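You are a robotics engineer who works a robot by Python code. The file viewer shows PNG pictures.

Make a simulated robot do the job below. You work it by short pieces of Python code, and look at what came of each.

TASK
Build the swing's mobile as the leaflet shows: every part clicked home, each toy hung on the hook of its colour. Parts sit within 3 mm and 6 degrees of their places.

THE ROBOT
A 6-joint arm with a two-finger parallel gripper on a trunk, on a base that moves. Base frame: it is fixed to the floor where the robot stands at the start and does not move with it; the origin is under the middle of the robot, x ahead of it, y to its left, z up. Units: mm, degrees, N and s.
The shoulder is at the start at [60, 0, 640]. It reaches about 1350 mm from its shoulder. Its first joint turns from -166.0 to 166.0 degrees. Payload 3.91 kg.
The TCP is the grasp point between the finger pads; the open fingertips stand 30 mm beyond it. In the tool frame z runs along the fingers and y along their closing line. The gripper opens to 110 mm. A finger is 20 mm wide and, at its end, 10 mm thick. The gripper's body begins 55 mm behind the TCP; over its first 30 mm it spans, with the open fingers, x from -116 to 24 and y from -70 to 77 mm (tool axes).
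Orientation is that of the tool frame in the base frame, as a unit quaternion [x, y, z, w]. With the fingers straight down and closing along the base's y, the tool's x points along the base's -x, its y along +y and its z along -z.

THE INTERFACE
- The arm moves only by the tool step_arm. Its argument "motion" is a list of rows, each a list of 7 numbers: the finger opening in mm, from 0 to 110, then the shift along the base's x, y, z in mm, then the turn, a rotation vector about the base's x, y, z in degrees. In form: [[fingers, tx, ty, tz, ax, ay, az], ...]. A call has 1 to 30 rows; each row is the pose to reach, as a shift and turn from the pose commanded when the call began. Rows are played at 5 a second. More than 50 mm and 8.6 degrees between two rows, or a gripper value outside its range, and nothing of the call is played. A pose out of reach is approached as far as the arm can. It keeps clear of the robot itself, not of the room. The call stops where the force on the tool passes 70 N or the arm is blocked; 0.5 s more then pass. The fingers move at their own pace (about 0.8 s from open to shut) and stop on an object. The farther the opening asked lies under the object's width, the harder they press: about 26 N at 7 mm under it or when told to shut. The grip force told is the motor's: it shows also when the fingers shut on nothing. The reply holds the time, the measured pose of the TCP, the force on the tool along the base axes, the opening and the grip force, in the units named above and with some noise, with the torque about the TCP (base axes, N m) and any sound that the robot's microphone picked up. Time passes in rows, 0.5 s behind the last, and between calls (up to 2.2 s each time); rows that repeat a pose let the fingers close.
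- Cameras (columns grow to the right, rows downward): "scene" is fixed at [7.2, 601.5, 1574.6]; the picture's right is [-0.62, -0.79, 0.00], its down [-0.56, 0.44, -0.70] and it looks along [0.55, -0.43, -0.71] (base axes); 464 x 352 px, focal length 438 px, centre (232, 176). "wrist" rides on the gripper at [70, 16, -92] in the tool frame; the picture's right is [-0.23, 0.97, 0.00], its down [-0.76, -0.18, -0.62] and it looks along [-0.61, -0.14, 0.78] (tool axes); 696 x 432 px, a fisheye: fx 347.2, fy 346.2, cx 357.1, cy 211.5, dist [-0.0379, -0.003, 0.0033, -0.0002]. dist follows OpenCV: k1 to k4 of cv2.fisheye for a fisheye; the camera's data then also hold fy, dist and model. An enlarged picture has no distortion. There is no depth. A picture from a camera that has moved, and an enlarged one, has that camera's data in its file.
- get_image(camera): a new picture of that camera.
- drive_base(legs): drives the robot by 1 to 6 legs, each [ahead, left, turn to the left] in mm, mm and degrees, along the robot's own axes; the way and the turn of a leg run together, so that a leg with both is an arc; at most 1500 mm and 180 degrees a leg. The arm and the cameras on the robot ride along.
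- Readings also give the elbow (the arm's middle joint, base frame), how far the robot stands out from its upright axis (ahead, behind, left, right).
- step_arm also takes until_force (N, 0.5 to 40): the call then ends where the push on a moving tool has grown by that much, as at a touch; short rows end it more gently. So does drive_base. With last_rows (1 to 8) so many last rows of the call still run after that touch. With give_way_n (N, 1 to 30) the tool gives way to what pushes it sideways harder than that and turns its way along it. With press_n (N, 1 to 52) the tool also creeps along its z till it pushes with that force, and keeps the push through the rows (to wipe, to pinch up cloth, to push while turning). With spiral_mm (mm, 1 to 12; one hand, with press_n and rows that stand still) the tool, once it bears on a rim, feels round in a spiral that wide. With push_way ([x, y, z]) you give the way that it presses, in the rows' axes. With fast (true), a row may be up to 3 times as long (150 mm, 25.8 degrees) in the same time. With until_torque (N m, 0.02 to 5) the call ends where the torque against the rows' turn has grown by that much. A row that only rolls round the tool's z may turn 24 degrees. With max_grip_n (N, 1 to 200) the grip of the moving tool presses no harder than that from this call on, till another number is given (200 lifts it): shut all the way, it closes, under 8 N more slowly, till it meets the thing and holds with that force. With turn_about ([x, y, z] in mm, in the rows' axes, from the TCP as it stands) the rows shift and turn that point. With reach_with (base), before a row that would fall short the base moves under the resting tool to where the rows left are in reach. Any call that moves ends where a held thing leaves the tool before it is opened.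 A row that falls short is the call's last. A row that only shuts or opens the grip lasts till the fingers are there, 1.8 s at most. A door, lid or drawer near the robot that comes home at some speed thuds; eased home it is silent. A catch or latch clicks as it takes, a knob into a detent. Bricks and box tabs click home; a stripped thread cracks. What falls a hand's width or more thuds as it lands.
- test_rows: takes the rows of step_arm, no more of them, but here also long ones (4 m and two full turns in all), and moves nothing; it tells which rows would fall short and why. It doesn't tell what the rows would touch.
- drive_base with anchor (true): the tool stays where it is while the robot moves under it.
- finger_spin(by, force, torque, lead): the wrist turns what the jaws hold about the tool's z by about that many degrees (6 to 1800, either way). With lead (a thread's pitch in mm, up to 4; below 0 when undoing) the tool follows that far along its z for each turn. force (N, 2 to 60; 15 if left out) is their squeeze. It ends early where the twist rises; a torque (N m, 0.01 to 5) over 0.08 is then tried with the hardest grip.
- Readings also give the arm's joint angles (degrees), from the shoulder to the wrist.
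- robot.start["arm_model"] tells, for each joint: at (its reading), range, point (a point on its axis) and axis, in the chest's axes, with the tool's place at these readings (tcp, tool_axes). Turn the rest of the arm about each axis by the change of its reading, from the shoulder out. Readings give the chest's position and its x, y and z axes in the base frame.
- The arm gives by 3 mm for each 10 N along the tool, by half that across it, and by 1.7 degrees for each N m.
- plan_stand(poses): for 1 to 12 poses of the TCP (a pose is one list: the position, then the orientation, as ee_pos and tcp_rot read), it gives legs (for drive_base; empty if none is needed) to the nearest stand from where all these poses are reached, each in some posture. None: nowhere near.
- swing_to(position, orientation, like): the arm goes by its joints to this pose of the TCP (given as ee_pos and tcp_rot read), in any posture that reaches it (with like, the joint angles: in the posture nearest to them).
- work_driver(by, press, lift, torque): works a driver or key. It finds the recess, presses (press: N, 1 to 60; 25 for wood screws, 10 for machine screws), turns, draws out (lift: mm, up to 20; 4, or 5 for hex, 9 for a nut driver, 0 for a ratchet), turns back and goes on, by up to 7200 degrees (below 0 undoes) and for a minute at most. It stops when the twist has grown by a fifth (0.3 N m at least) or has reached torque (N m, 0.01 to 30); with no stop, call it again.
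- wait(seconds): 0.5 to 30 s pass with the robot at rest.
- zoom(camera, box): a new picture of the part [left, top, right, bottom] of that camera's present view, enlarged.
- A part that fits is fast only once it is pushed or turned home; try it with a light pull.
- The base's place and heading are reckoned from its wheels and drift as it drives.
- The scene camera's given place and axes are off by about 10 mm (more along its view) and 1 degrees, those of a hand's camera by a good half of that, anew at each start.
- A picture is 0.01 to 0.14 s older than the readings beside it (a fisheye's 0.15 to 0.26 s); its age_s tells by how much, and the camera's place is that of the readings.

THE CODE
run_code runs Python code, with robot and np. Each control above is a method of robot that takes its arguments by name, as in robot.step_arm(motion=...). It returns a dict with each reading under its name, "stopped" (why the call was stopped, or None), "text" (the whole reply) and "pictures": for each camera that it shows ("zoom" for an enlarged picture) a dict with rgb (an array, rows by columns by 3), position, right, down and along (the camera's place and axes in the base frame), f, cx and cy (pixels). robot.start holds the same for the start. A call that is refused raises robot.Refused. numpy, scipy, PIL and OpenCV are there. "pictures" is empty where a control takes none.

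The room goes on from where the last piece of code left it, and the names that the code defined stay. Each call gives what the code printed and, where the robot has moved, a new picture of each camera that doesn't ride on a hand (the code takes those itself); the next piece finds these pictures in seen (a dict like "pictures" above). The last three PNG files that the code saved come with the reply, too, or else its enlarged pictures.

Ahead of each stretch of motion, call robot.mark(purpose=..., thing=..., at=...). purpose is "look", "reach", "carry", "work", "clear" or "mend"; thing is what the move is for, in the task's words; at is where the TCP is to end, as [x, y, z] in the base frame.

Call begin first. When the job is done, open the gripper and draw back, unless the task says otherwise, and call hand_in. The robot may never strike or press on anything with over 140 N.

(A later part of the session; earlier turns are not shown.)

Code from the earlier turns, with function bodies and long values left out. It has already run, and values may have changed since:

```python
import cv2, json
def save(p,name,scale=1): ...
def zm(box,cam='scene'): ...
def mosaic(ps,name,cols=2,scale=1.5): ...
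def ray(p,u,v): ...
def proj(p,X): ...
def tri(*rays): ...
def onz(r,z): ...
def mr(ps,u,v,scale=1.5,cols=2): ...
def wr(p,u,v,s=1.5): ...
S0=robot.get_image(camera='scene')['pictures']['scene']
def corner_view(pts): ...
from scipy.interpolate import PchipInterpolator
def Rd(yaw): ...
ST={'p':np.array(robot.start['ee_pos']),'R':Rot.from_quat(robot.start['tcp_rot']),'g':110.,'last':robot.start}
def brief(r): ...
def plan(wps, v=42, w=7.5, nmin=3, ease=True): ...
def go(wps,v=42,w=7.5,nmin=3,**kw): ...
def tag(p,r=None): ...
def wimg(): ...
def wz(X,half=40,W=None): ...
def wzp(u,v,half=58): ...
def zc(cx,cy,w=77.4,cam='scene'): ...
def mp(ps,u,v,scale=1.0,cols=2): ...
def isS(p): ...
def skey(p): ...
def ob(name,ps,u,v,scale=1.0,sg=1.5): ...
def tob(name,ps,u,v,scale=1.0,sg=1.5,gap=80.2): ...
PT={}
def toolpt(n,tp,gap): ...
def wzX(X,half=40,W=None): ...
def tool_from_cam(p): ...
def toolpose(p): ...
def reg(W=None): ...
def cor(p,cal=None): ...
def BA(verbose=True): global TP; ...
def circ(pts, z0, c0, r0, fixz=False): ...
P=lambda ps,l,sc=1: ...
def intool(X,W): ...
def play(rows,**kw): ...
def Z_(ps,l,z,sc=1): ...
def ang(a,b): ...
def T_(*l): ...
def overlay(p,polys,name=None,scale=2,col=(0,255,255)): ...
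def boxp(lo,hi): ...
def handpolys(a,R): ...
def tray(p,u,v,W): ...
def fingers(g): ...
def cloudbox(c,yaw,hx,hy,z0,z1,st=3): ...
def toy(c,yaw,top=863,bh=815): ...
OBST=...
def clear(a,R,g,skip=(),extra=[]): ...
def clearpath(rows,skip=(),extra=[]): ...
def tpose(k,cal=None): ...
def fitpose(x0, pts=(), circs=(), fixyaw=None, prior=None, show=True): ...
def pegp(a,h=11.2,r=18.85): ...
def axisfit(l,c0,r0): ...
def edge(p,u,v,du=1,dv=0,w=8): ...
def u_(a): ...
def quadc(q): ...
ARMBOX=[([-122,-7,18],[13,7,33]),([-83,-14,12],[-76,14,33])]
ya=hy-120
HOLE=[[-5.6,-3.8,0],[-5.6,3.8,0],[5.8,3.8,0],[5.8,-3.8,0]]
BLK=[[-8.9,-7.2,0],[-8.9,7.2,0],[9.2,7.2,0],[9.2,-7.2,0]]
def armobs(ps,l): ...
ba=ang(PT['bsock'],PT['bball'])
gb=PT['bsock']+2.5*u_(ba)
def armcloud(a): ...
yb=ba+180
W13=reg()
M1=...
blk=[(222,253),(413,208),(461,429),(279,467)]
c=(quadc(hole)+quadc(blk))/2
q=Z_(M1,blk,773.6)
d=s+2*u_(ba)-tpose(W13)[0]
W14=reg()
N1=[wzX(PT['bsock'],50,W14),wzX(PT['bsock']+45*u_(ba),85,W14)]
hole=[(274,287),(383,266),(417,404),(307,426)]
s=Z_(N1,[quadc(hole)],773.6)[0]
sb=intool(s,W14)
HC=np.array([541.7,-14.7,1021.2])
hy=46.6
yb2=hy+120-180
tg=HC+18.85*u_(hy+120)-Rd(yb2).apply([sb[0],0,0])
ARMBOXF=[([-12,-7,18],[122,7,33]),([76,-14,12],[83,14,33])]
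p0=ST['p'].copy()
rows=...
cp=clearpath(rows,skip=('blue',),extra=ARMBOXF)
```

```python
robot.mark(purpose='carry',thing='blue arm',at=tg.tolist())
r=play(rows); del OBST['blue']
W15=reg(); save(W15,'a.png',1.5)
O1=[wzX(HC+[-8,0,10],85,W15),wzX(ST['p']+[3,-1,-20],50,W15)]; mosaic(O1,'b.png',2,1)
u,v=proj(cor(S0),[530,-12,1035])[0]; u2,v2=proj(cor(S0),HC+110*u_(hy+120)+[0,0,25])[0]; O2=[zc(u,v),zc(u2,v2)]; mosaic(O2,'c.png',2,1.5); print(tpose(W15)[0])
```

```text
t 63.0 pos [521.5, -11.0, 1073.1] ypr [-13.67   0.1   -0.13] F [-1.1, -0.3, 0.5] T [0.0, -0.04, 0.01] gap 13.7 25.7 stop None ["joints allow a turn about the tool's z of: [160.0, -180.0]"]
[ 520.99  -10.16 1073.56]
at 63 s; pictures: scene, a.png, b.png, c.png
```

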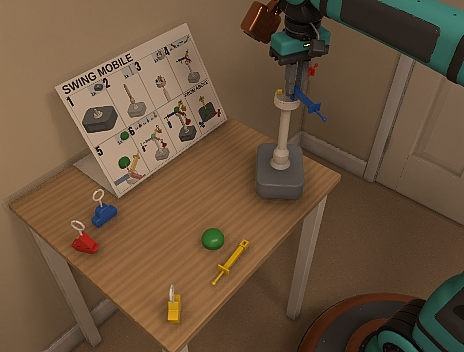

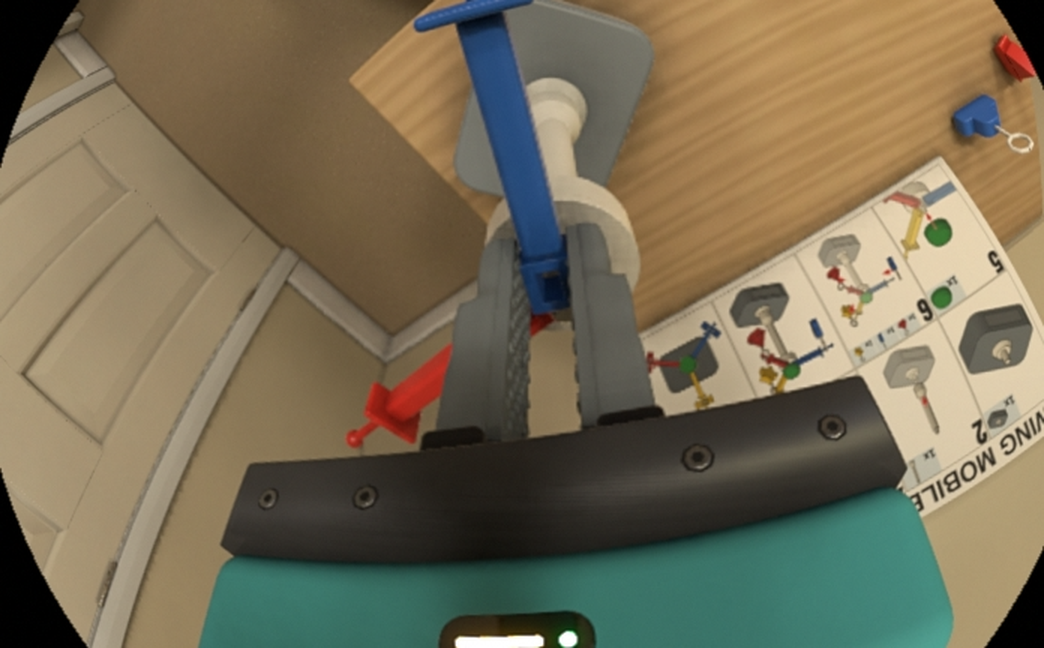

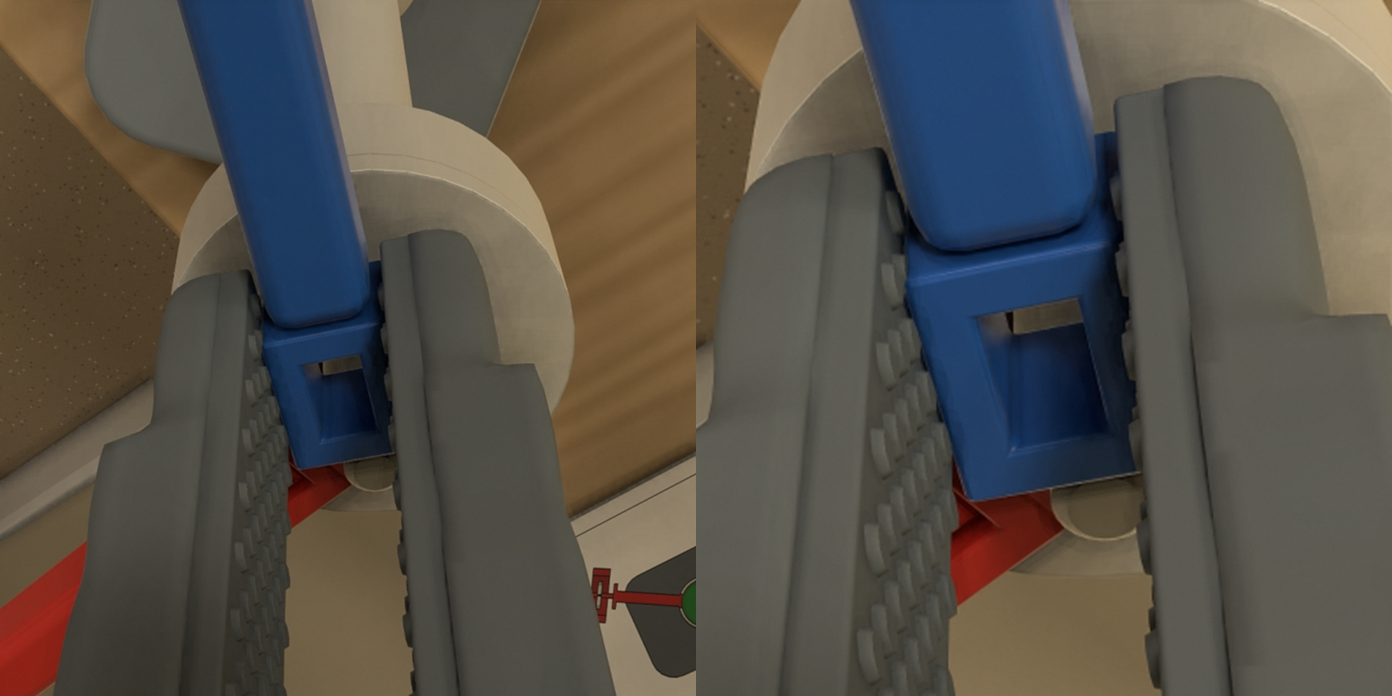

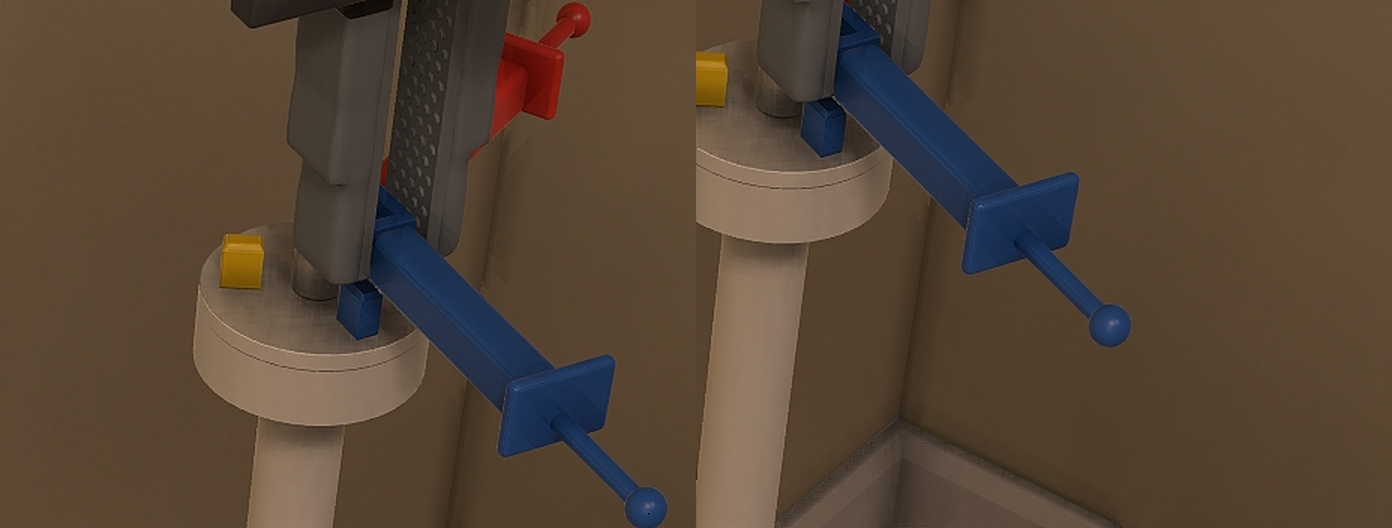

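```python
topW=P(O1,[(360,169),(450,184),(530,243),(574,330),(560,400),(232,216),(195,258),(360,511)])+P(O1,[(855,50),(790,125),(1080,576),(1320,50)])
topW=[edge(p,u,v,*( (0,1) if abs(u-370)<110 else (1,0)),w=3) for p,u,v in topW[:8]]+topW[8:]
xw,Rw=fitpose([541.7,-14.7,1021.2,0,0,hy],circs=[(29,0,topW)],prior=np.array([0,0,3,3,3,3]))
topS=P(O2,[(199,280),(300,354),(240,337),(390,344)],1.5)
xh,Rh=fitpose([541.7,-14.7,1021.2,0,0,hy],circs=[(29,0,topW+topS),(29,-21,P(O1,[(380,102),(470,124),(200,190)])+P(O2,[(305,426),(225,401),(390,411)],1.5))],prior=np.array([0,0,0,.3,.3,3]))
ao=armobs(O1,[(1108,433),(1006,455),(973,318),(1082,296),(1139,472),(971,501),(908,283),None])
ao=[(HOLE[0],mp(O1,1006,455)),(HOLE[1],mp(O1,1113,432)),(HOLE[2],mp(O1,1082,296)),(HOLE[3],mp(O1,973,318)),(BLK[0],mp(O1,971,501)),(BLK[3],mp(O1,908,283))]
ao=[(np.array(X)*[1,-1,1],o) for X,o in ao]
xa,Ra=fitpose([523.5,-10,1054,0,0,hy+120],pts=ao+[([118.5,0,-6],mp(O2,1110,326,1.5))]); print(intool(xa[:3],W15))
s=Z_(O1,[quadc([(973,318),(1082,296),(1113,432),(1006,455)])],tpose(W15)[0][2]-19.3)[0]; print(s,intool(s,W15))
print('peg',xw[:3]+Rw.apply(pegp(120)),xh[:3]+Rh.apply(pegp(120)))
O3=wzp(250,275,40); save(O3,'a.png')
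```

```text
pose [ 541.37  -14.54 1021.16    0.03    0.04   46.6 ] rms 0.3 max 0.75
pose [ 541.48  -14.43 1020.84    0.98    0.65   46.6 ] rms 0.24 max 0.7
pose [ 525.88  -11.63 1051.69   -0.75    0.14  166.57] rms 0.13 max 0.27
[-5.15 -0.23 21.86]
[ 524.04  -10.84 1054.26] [-3.16  0.09 19.29]
peg [ 523.04  -10.18 1032.38] [ 523.28  -10.26 1032.32]
at 63 s; pictures: a.png
```

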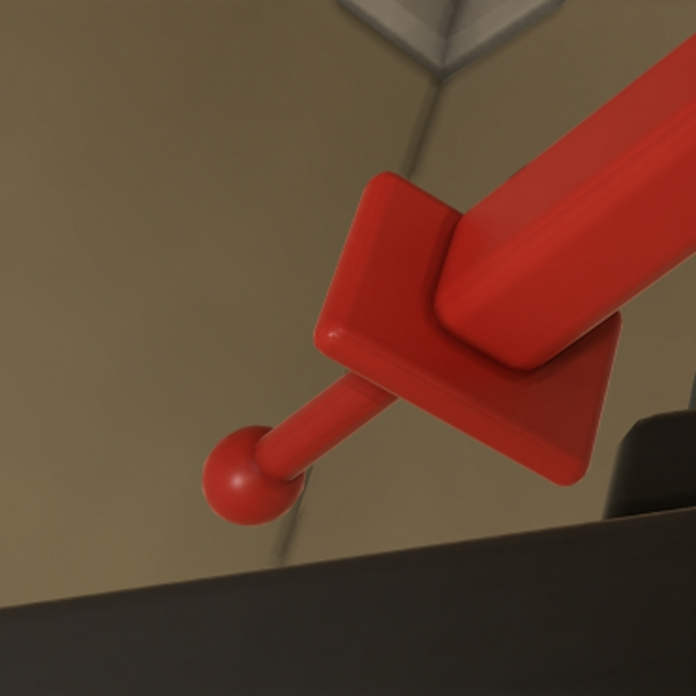

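```python
p,uu,vv=mp(O2,1110,326,1.5); print(proj(cor(p),s+119*u_(166.5)+[0,0,-6])[0]-[uu,vv])
print('red ball',T_((O3,253,475),(O2,573,20,1.5)), HC+137.5*u_(hy-120))
robot.mark(purpose='work',thing='blue arm',at=[520,-9.5,1053.8])
rows=[[0,-0.9,0.6,-z,0,0,0] for z in (3,7,10,13,16,19,22,25)]
r=play(rows,until_force=8); print(ST['p'])
```

```text
[ 3.1  -1.66]
red ball (array([ 576.5 , -140.88, 1032.99]), [0.2, 0.2]) [ 580.98 -146.47 1021.2 ]
t 65.2 pos [518.5, -10.0, 1055.1] ypr [-13.67   0.11  -0.01] F [2.4, 0.0, 1.9] T [0.0, -0.01, -0.01] gap 13.7 25.5 stop stopped in row 8: the force on the tool changed by as much as was asked; the commanded pose now lies on the row's line, as far along as the tool got ["joints allow a turn about the tool's z of: [160.0, -180.0]", 'heard: snap', "stopped in row 8: the force on the tool changed by as much as was asked; the commanded pose now lies on the row's line, as far along as the tool got"]
[ 519.3    -8.98 1055.08]
at 65 s; pictures: scene
```

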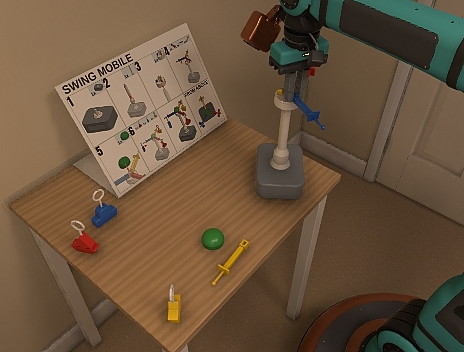

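```python
robot.mark(purpose='work',thing='blue arm',at=[519.6,-9,1056])
r=play([[0,0.3,0,0.6,0,0,0]]+[[0,0.3,0,1.0,0,0,0]]*3)
W16=reg()
u,v=proj(cor(S0),[520,-10,1025])[0]
mosaic([wzX(HC+[-15,4,12],70,W16),cv2.resize(zc(u,v)['rgb'],(696,528))],'a.png',2,1)
OBST['bluearm']=armcloud(hy+120)
yy=ang(PT['ysock'],PT['yball']); print(yy, np.linalg.norm((PT['yball']-PT['ysock'])[:2]))
gy=PT['ysock']+2.5*u_(yy); gy[2]=792.8
for y in (yy,yy-180): print(y,clear(gy,Rd(y),28))
```

```text
t 66.1 pos [518.8, -9.8, 1055.2] ypr [-13.67   0.23  -0.03] F [-0.5, -0.4, -3.0] T [-0.01, 0.02, 0.0] gap 13.7 26.0 stop None ['mean force: [0.39, -1.76, -2.34]', "joints allow a turn about the tool's z of: [160.0, -180.0]"]
107.25225874755822 118.51274873558792
107.25225874755822 {'cap': 4.9, 'yellow': 0.0}
-72.74774125244178 {'cap': 4.9, 'yellow': 0.0}
at 66 s; pictures: scene, a.png
```

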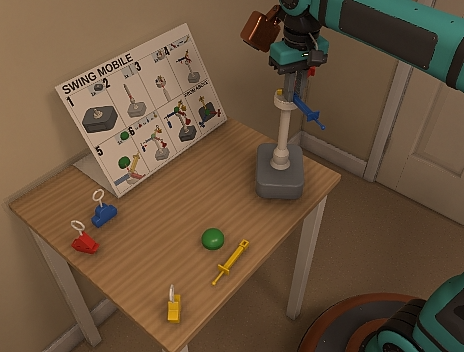

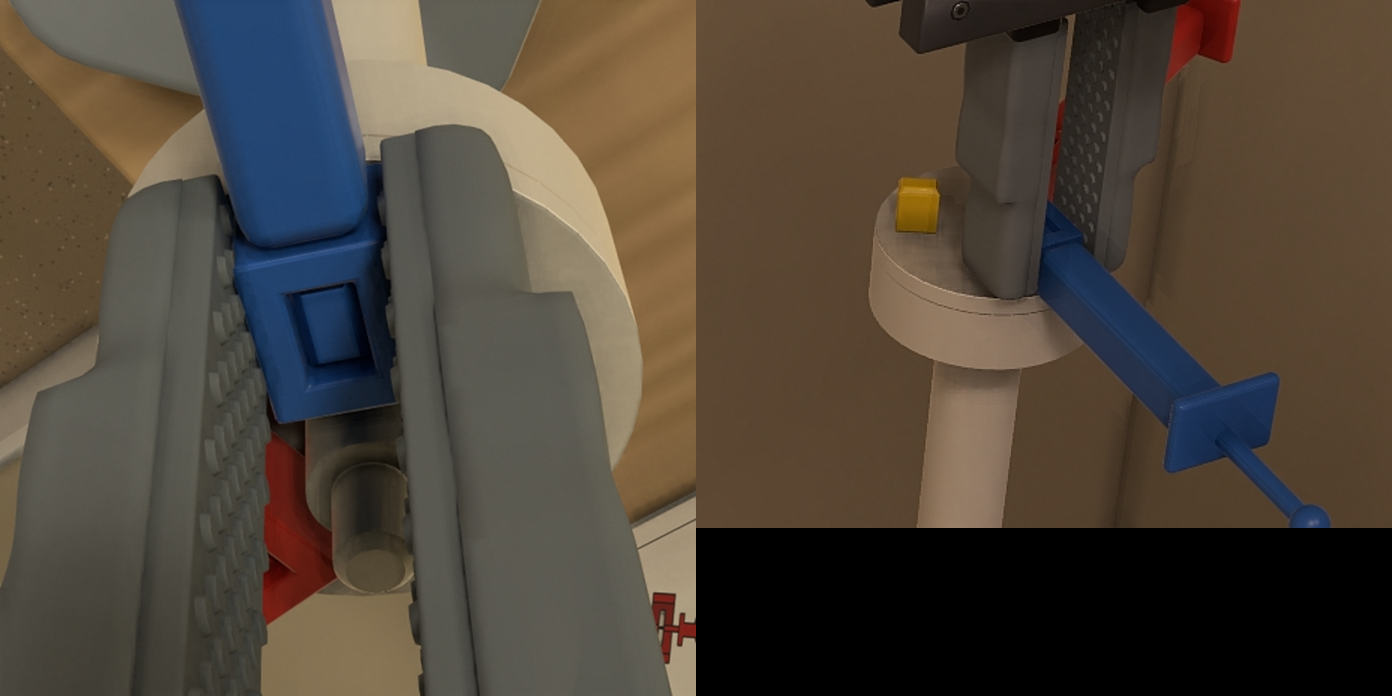

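```python
OBST['cap']=np.vstack([cloudbox((485.5,244),a,18.5,18.5,760,790) for a in (0,22,45,67)])
robot.mark(purpose='clear',thing='blue arm',at=[518,0,1095])
r=play([[24,0,0,0,0,0,0]])
p0=ST['p'].copy()
rows=plan([(p0+[0,0,32],Rd(yb2),26),(p0+[-4,25,48],Rd(yb2+20),28),([465,150,1040],Rd(55),30),([gy[0]+3,gy[1]-2,915],Rd(97),30),([gy[0],gy[1],840],Rd(yy),30)],w=8.2)
cp=clearpath(rows); print(len(rows),cp,robot.test_rows(motion=rows.tolist())['text'])
robot.mark(purpose='reach',thing='yellow arm',at=gy.tolist())
if all(v[0]>15 or v[1]==0 for v in cp.values()):
    r=play(rows)
    W17=reg(); save(W17,'a.png',1.5)
    Q1=[wzX(PT['ysock'],45,W17),wzX(PT['ysock']+75*u_(yy),70,W17),wzX([485.5,244,775],65,W17),wzX([386.8,413,800],60,W17)]
    mosaic(Q1,'b.png',2,1)
```

```text
t 66.7 pos [519.6, -10.5, 1055.1] ypr [-13.67   0.23  -0.03] F [0.3, 0.3, 0.5] T [0.02, -0.02, -0.01] gap 23.8 0.1 stop None ['mean force: [0.67, -0.41, -0.82]', "joints allow a turn about the tool's z of: [160.0, -180.0]"]
19 {'post': (15.6, 0), 'hub': (8.8, 0), 'redarm': (11.2, 0), 'bluearm': (4.7, 0), 'cap': (27.8, 18), 'yellow': (30.0, 18)} every row is in reach
t 71.0 pos [427.1, 202.5, 837.9] ypr [107.25   0.09  -0.07] F [-1.3, -0.2, -0.4] T [0.0, 0.01, -0.03] gap 30.0 0.0 stop None ["joints allow a turn about the tool's z of: [250.0, -90.0]"]
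at 71 s; pictures: scene, a.png, b.png
```

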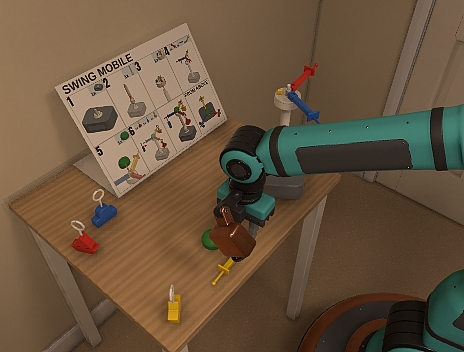

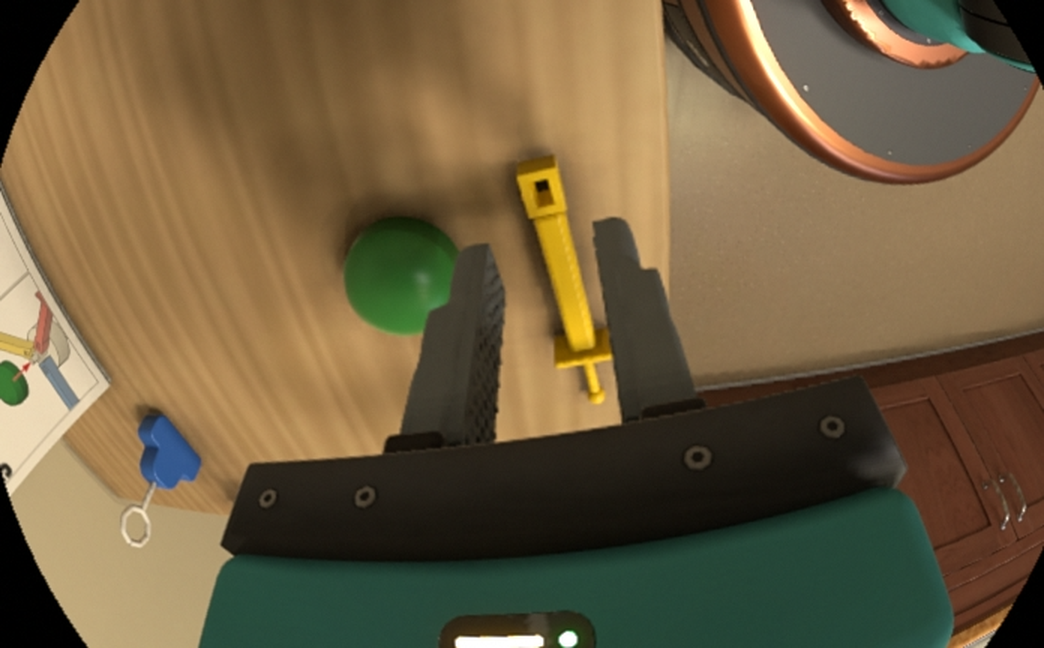

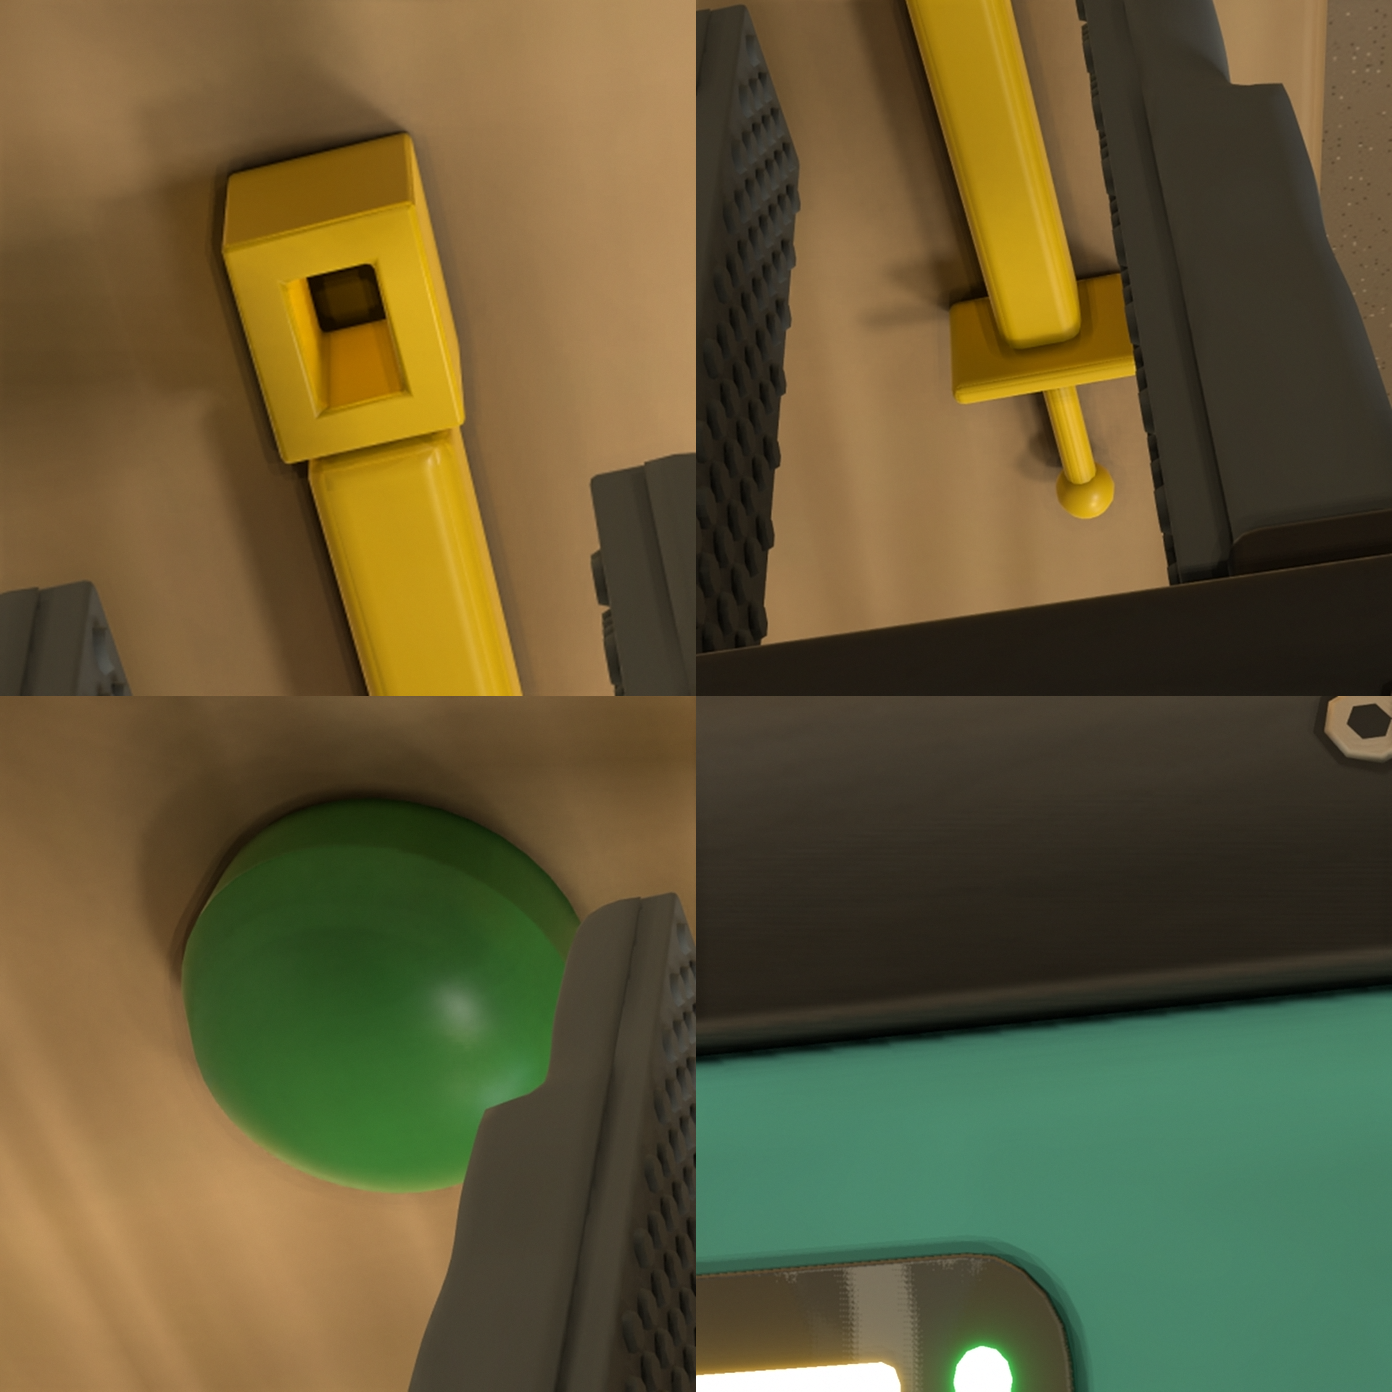

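```python
hole=[(282,281),(377,261),(412,395),(315,418)]; blk=[(223,249),(415,204),(465,423),(283,464)]
c=(quadc(hole)+quadc(blk))/2; s=Z_(Q1,[c],773.6)[0]; b=Z_(Q1,[(1085,490)],767.4)[0]; print(s,PT['ysock'],b,PT['yball'],ang(s,b),intool(s,W17),tpose(W17)[0],ST['p'])
u,v=proj(cor(S0),[520,-20,1025])[0]; Q2=[zc(u,v-8),zc(u+12,v+15)]; mosaic(Q2,'c.png',2,1.5)
Q3=wzp(100,320,50)
d=s+2.3*u_(yy)-tpose(W17)[0]; d[2]=0; print(d)
tg=ST['p']+d; tg[2]=792.9
robot.mark(purpose='reach',thing='yellow arm',at=tg.tolist())
r=go([(tg,Rd(yy),25)],v=25)
r=play([[0,0,0,0,0,0,0]])
W18=reg()
R1=[wzX(PT['ysock'],50,W18),Q3]; mosaic(R1,'a.png',2,1); print(tpose(W18)[0])
```

```text
[429.09 196.81 773.6 ] [429.   198.67 773.95] [393.6  307.72 767.4 ] [393.85 311.85 767.37] 107.74035041208548 [ 5.42 -0.16 65.31] [427.24 202.02 838.9 ] [428.26 201.05 840.  ]
[ 1.16 -3.01  0.  ]
t 72.3 pos [429.3, 196.1, 794.0] ypr [107.09   0.14   0.18] F [0.4, 0.0, 0.6] T [-0.02, -0.02, 0.0] gap 24.7 0.0 stop None ["joints allow a turn about the tool's z of: [250.0, -90.0]"]
t 73.0 pos [429.3, 196.3, 793.9] ypr [107.15  -0.18   0.14] F [0.9, 0.1, -0.7] T [0.03, -0.01, 0.02] gap 13.8 25.6 stop None ['mean force: [0.05, 0.03, -0.18]', "joints allow a turn about the tool's z of: [250.0, -90.0]"]
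[429.08 197.66 793.32]
at 73 s; pictures: scene, c.png, a.png
```

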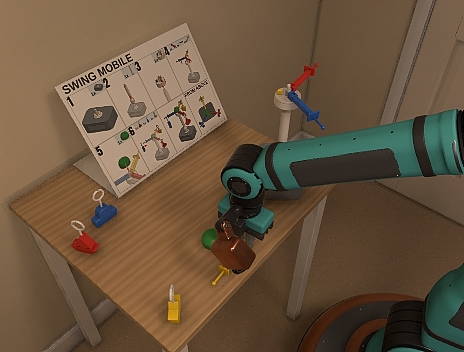

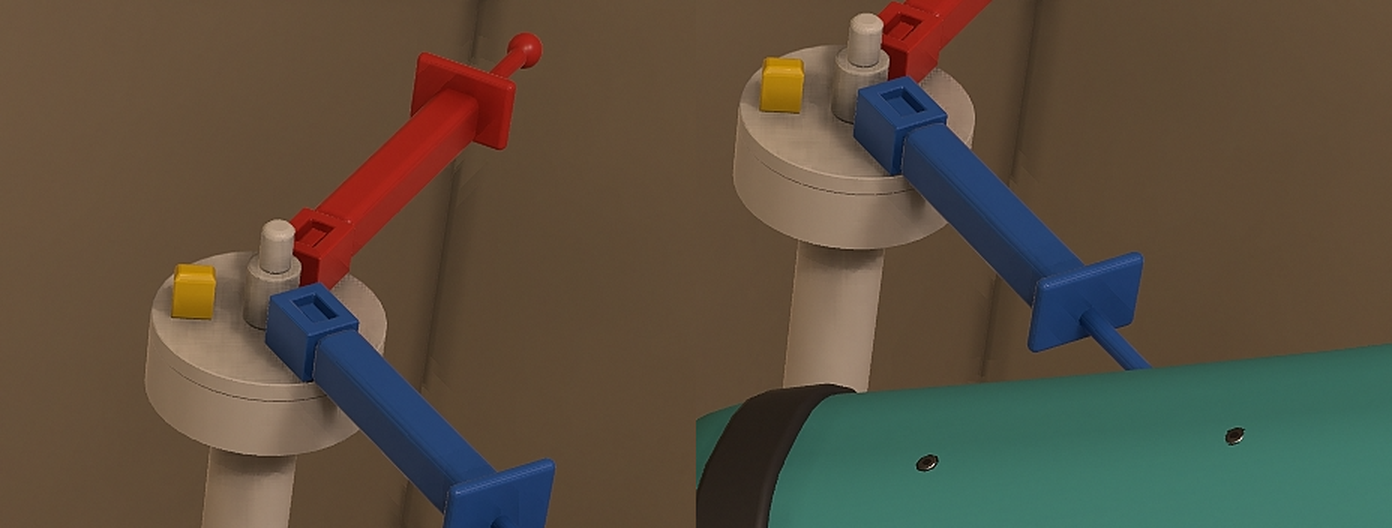

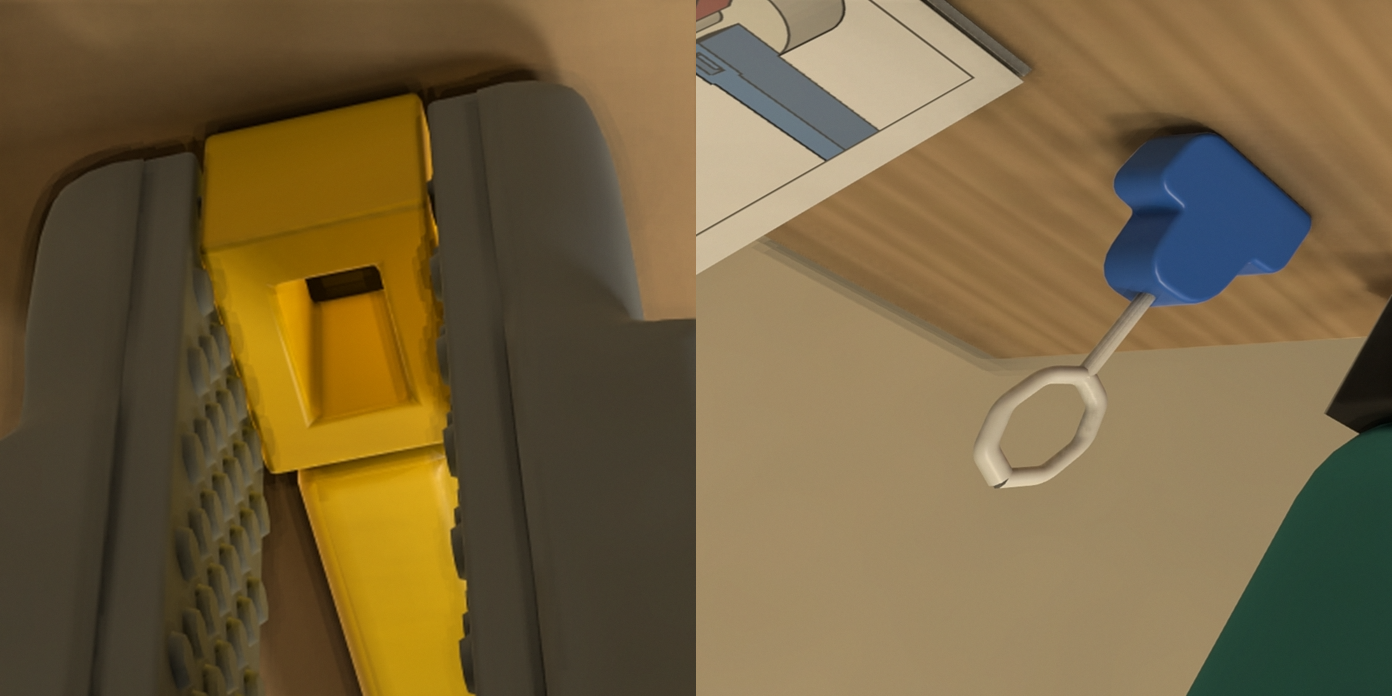

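```python
def plan(wps,v=42,w=7.5,nmin=3,ease=True):
    P_=[ST['p']]+[np.array(a[0],float) for a in wps]; Rs=[ST['R']]+[a[1] for a in wps]; Gs=[ST['g']]+[a[2] for a in wps]
    d=[max(np.linalg.norm(P_[i+1]-P_[i])/v,np.degrees((Rs[i+1]*Rs[i].inv()).magnitude())/w,1e-3) for i in range(len(wps))]
    s=np.r_[0,np.cumsum(d)]; rv=[np.zeros(3)]
    for i in range(1,len(Rs)):
        q=(Rs[i]*Rs[0].inv()).as_rotvec(degrees=True)
        if np.linalg.norm(q)>1e-6:
            alt=q*(1-360/np.linalg.norm(q))
            if np.linalg.norm(alt-rv[-1])<np.linalg.norm(q-rv[-1]): q=alt
        rv.append(q)
    f=PchipInterpolator(s,np.c_[Gs,np.array(P_)-P_[0],np.array(rv)])
    ss=np.linspace(0,s[-1],400); Y=f(ss)
    ds=np.maximum(np.linalg.norm(np.diff(Y[:,1:4],axis=0),axis=1)/v,np.linalg.norm(np.diff(Y[:,4:],axis=0),axis=1)/w)+1e-9
    L=np.r_[0,np.cumsum(ds)]
    for n in range(nmin,60):
        wt=np.ones(n); wt[0]=.4; wt[-1]=.2
        if n>=6: wt[1]=.8; wt[-1]=.08; wt[-2]=.35; wt[-3]=.7
        if wt.sum()>=L[-1]: break
    u=np.cumsum(wt)/wt.sum()*L[-1]
    rows=f(np.interp(u,L,ss)); rows[:,0]=np.clip(rows[:,0],0,110)
    return rows
hole=[(276,283),(381,263),(417,401),(309,426)]
s=Z_(R1,[quadc(hole)],773.6)[0]; sy=intool(s,W18); print(s,sy)
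tg=HC+18.85*u_(hy)-Rd(hy).apply([sy[0],0,0]); tg[2]=1073.5; print(tg)
p0=ST['p'].copy()
rows=plan([(p0+[0,0,60],Rd(yy),0),([455,185,960],Rd(92),0),([520,80,1100],Rd(58),0),(tg+[-3,8,24],Rd(hy+1),0),(tg+[0,0,10],Rd(hy),0),(tg,Rd(hy),0)],w=8.2)
cp=clearpath(rows,skip=('yellow',),extra=ARMBOX); print(len(rows),cp,robot.test_rows(motion=rows.tolist())['text'])
if all(v[0]>15 or v[1]>=len(rows)-4 for v in cp.values()):
    robot.mark(purpose='carry',thing='yellow arm',at=tg.tolist())
    r=play(rows); del OBST['yellow']
    W19=reg(); save(W19,'a.png',1.5)
    T1=[wzX(HC+[0,0,12],85,W19),wzX(ST['p']+[0,0,-22],50,W19)]; mosaic(T1,'b.png',2,1)
    u,v=proj(cor(S0),[552,0,1035])[0]; u2,v2=proj(cor(S0),HC+100*u_(hy)+[0,0,25])[0]; T2=[zc(u,v),zc(u2,v2)]; mosaic(T2,'c.png',2,1.5); print(tpose(W19)[0])
```

```text
[429.01 197.97 773.6 ] [-0.29  0.07 19.72]
[ 554.45   -1.22 1073.5 ]
14 {'cap': (28.7, 0), 'hub': (1.2, 12), 'bluearm': (8.0, 13), 'redarm': (7.9, 13), 'post': (24.5, 13)} every row is in reach
t 76.2 pos [553.9, -1.9, 1073.5] ypr [46.52  0.17  0.2 ] F [-1.0, 0.8, 0.0] T [0.0, 0.03, -0.03] gap 13.7 26.1 stop None ["joints allow a turn about the tool's z of: [210.0, -120.0]"]
[ 554.46   -1.34 1073.3 ]
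at 76 s; pictures: scene, a.png, b.png, c.png
```

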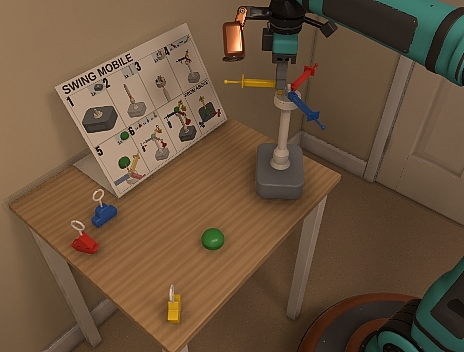

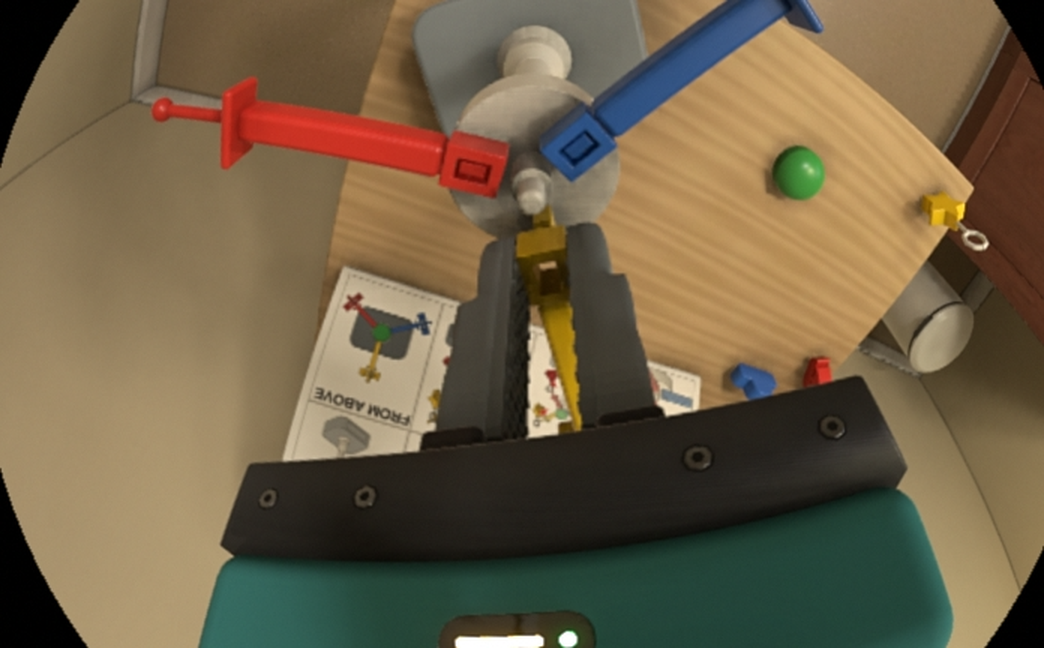

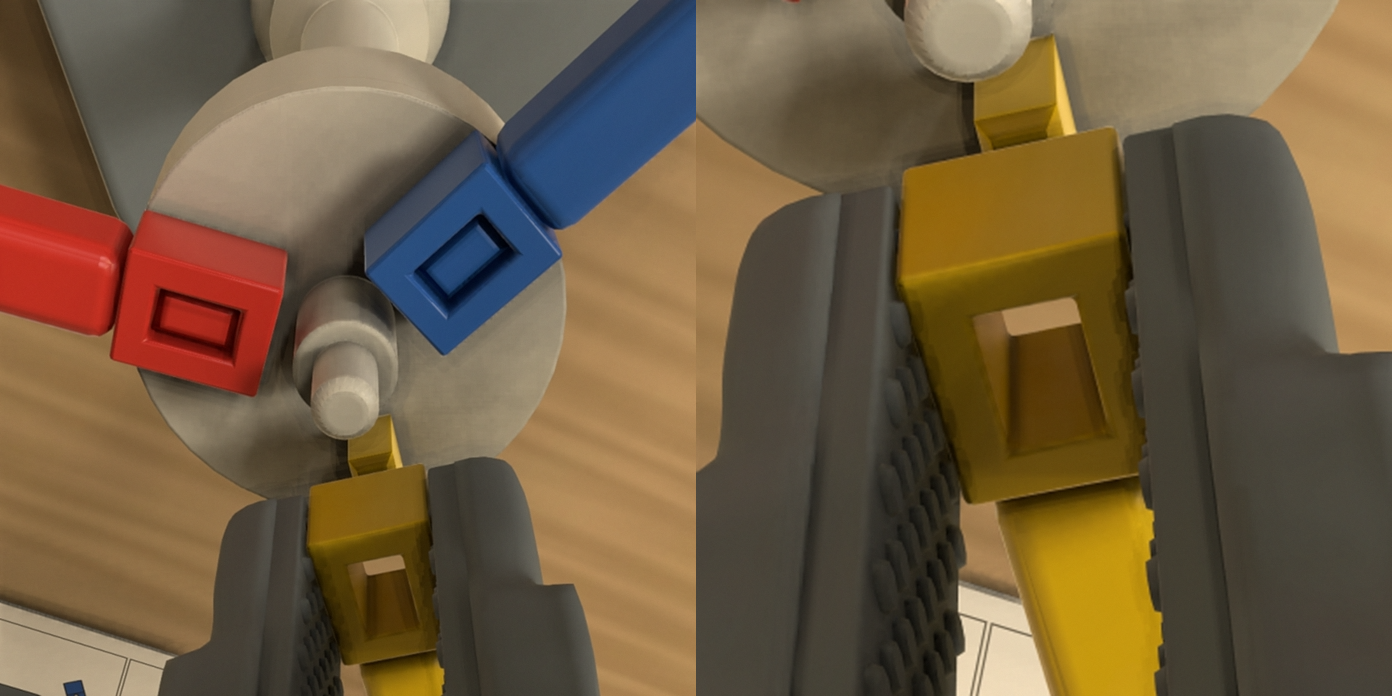

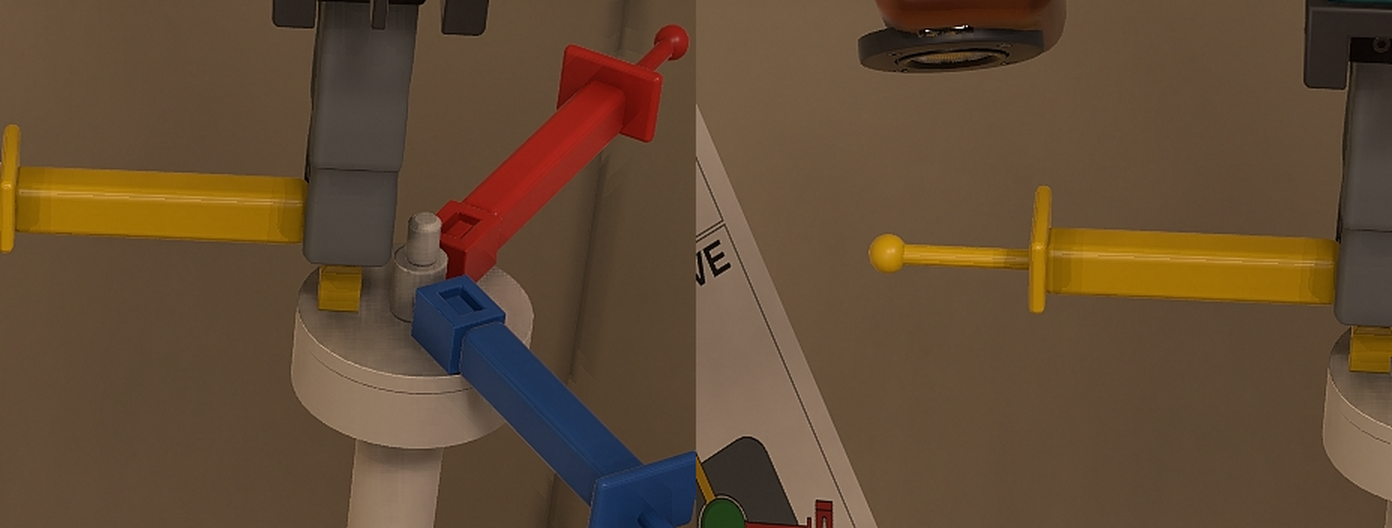

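```python
topW=P(T1,[(345,86),(230,120),(165,185),(440,102),(567,300),(545,395),(170,428),(250,490)])
xw,Rw=fitpose([541.7,-14.7,1021.2,0,0,hy],pts=[([0,0,25.8],mp(T1,347,412)),(pegp(120),mp(T1,463,258)),(pegp(-120),mp(T1,196,320))],circs=[(29,0,topW)],prior=np.array([0,0,3,3,3,0]))
s=Z_(T1,[quadc([(968,316),(1076,295),(1113,436),(1003,458)])],tpose(W19)[0][2]-19.7)[0]; print(s,intool(s,W19))
pg=xw[:3]+Rw.apply(pegp(0)); print('peg',pg)
# side check with scene camera
pb=Z_(T2,[(886,253)],s[2]-6.2,1.5)[0]; o,d=ray(cor(T2[1]),(886-696)/1.5,253/1.5); n=u_(hy+90); X=o+d*((s-o)@n)/(d@n); print('ball',X,(X-s)@u_(hy))
o,d=ray(cor(T2[0]),341/1.5,285/1.5); X2=o+d*((pg-o)@n)/(d@n); print('peg scene',X2,(X2-pg)@u_(hy))
T3=[wzp(135,78,40),wzp(535,15,40),wzp(635,145,30),wzp(532,115,30)]; mosaic(T3,'a.png',2,1)
```

```text
pose [ 540.04  -16.   1021.13   -0.01    0.01   46.75] rms 0.33 max 0.74
[ 554.69   -1.23 1053.6 ] [-0.29 -0.12 19.7 ]
peg [ 552.95   -2.27 1032.32]
ball [ 637.12   85.94 1046.89] 119.96871855705773
peg scene [ 554.39   -0.75 1027.38] 2.084775496819548
at 76 s; pictures: a.png
```

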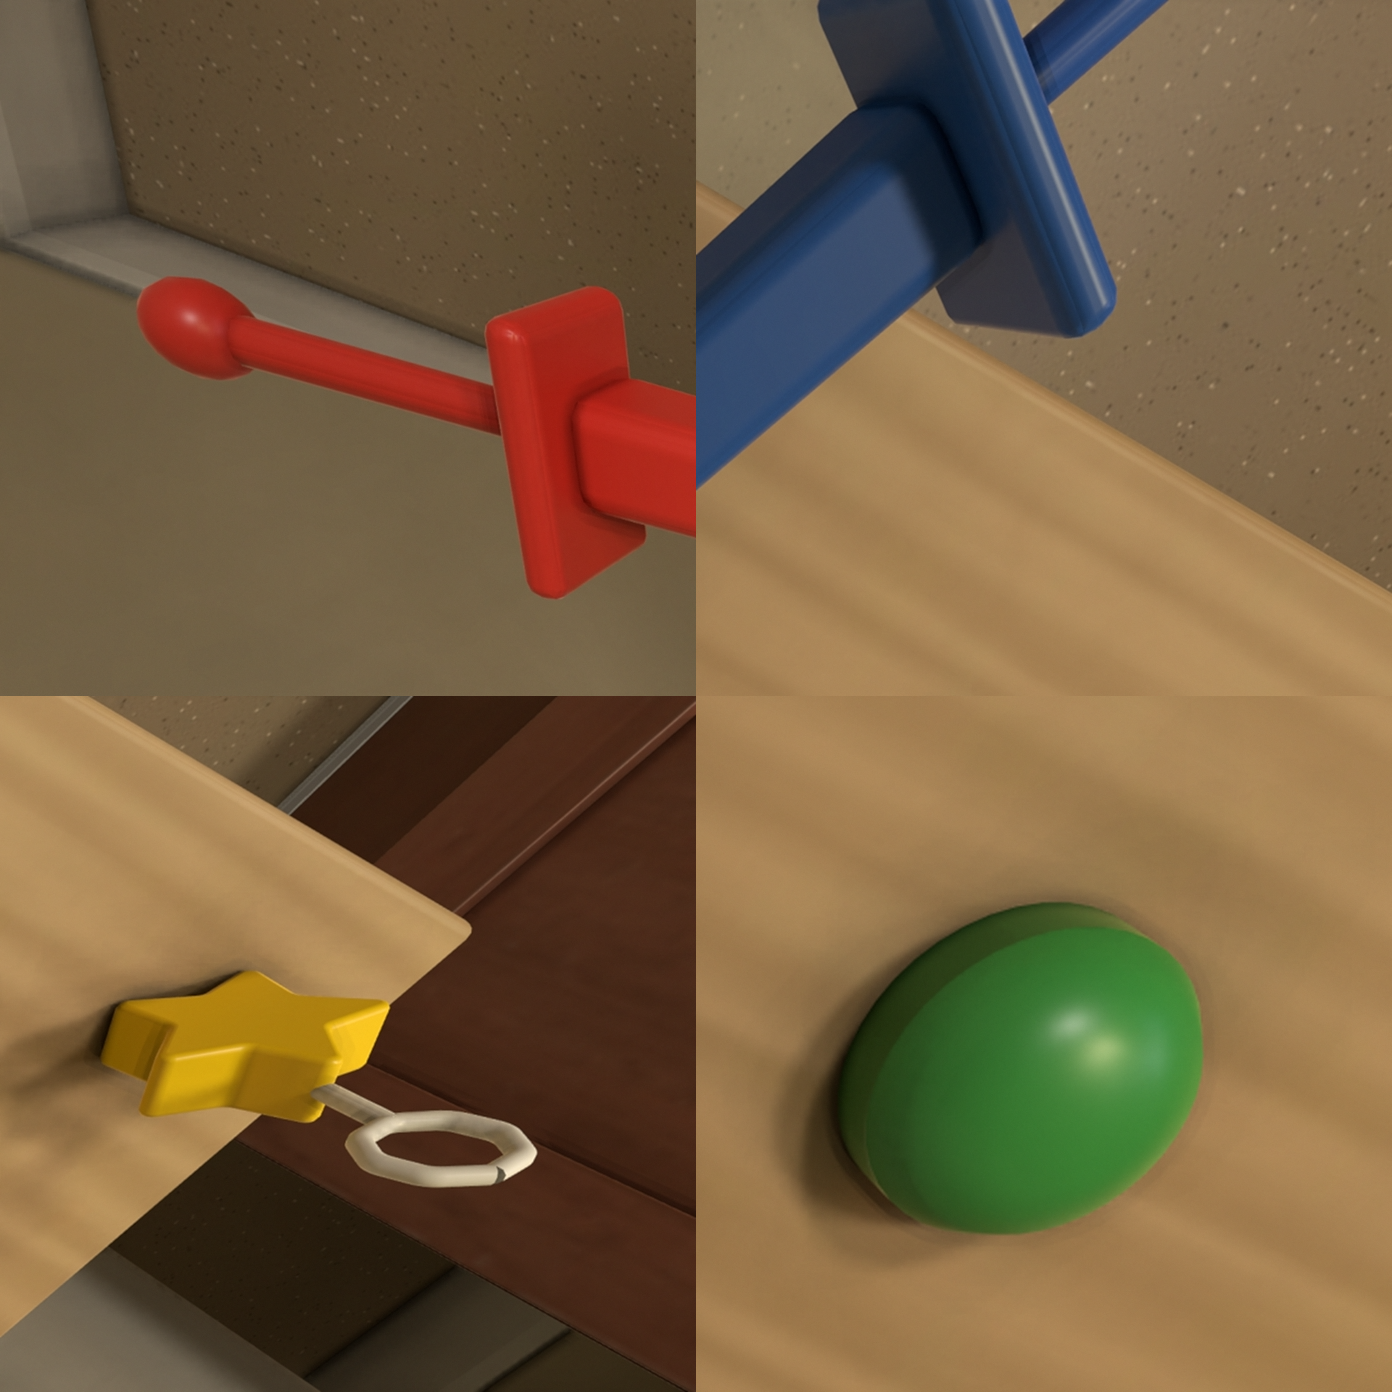

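```python
robot.mark(purpose='work',thing='yellow arm',at=[553,-2,1054.3])
rows=[[0,-1.45,-0.8,-z,0,0,0] for z in (3,7,10,13,16,19,22,25)]
r=play(rows,until_force=8); print(ST['p'])
if 'snap' in r['text']:
    r=play([[0,0,0,0.7,0,0,0]]+[[0,0,0,1.2,0,0,0]]*3)
W20=reg()
u,v=proj(cor(S0),[552,0,1025])[0]
U1=[wzX(HC+[0,0,12],85,W20),zc(u,v)]
mosaic([U1[0],cv2.resize(U1[1]['rgb'],(696,528))],'a.png',2,1)
```

```text
t 77.8 pos [554.1, -1.5, 1064.9] ypr [46.41 -0.3   0.12] F [2.7, 0.5, -1.6] T [0.04, -0.03, -0.01] gap 13.7 26.2 stop stopped in row 5: the force on the tool changed by as much as was asked; the commanded pose now lies on the row's line, as far along as the tool got ["joints allow a turn about the tool's z of: [210.0, -120.0]", "stopped in row 5: the force on the tool changed by as much as was asked; the commanded pose now lies on the row's line, as far along as the tool got"]
[ 553.     -2.02 1064.88]
at 78 s; pictures: scene, a.png
```

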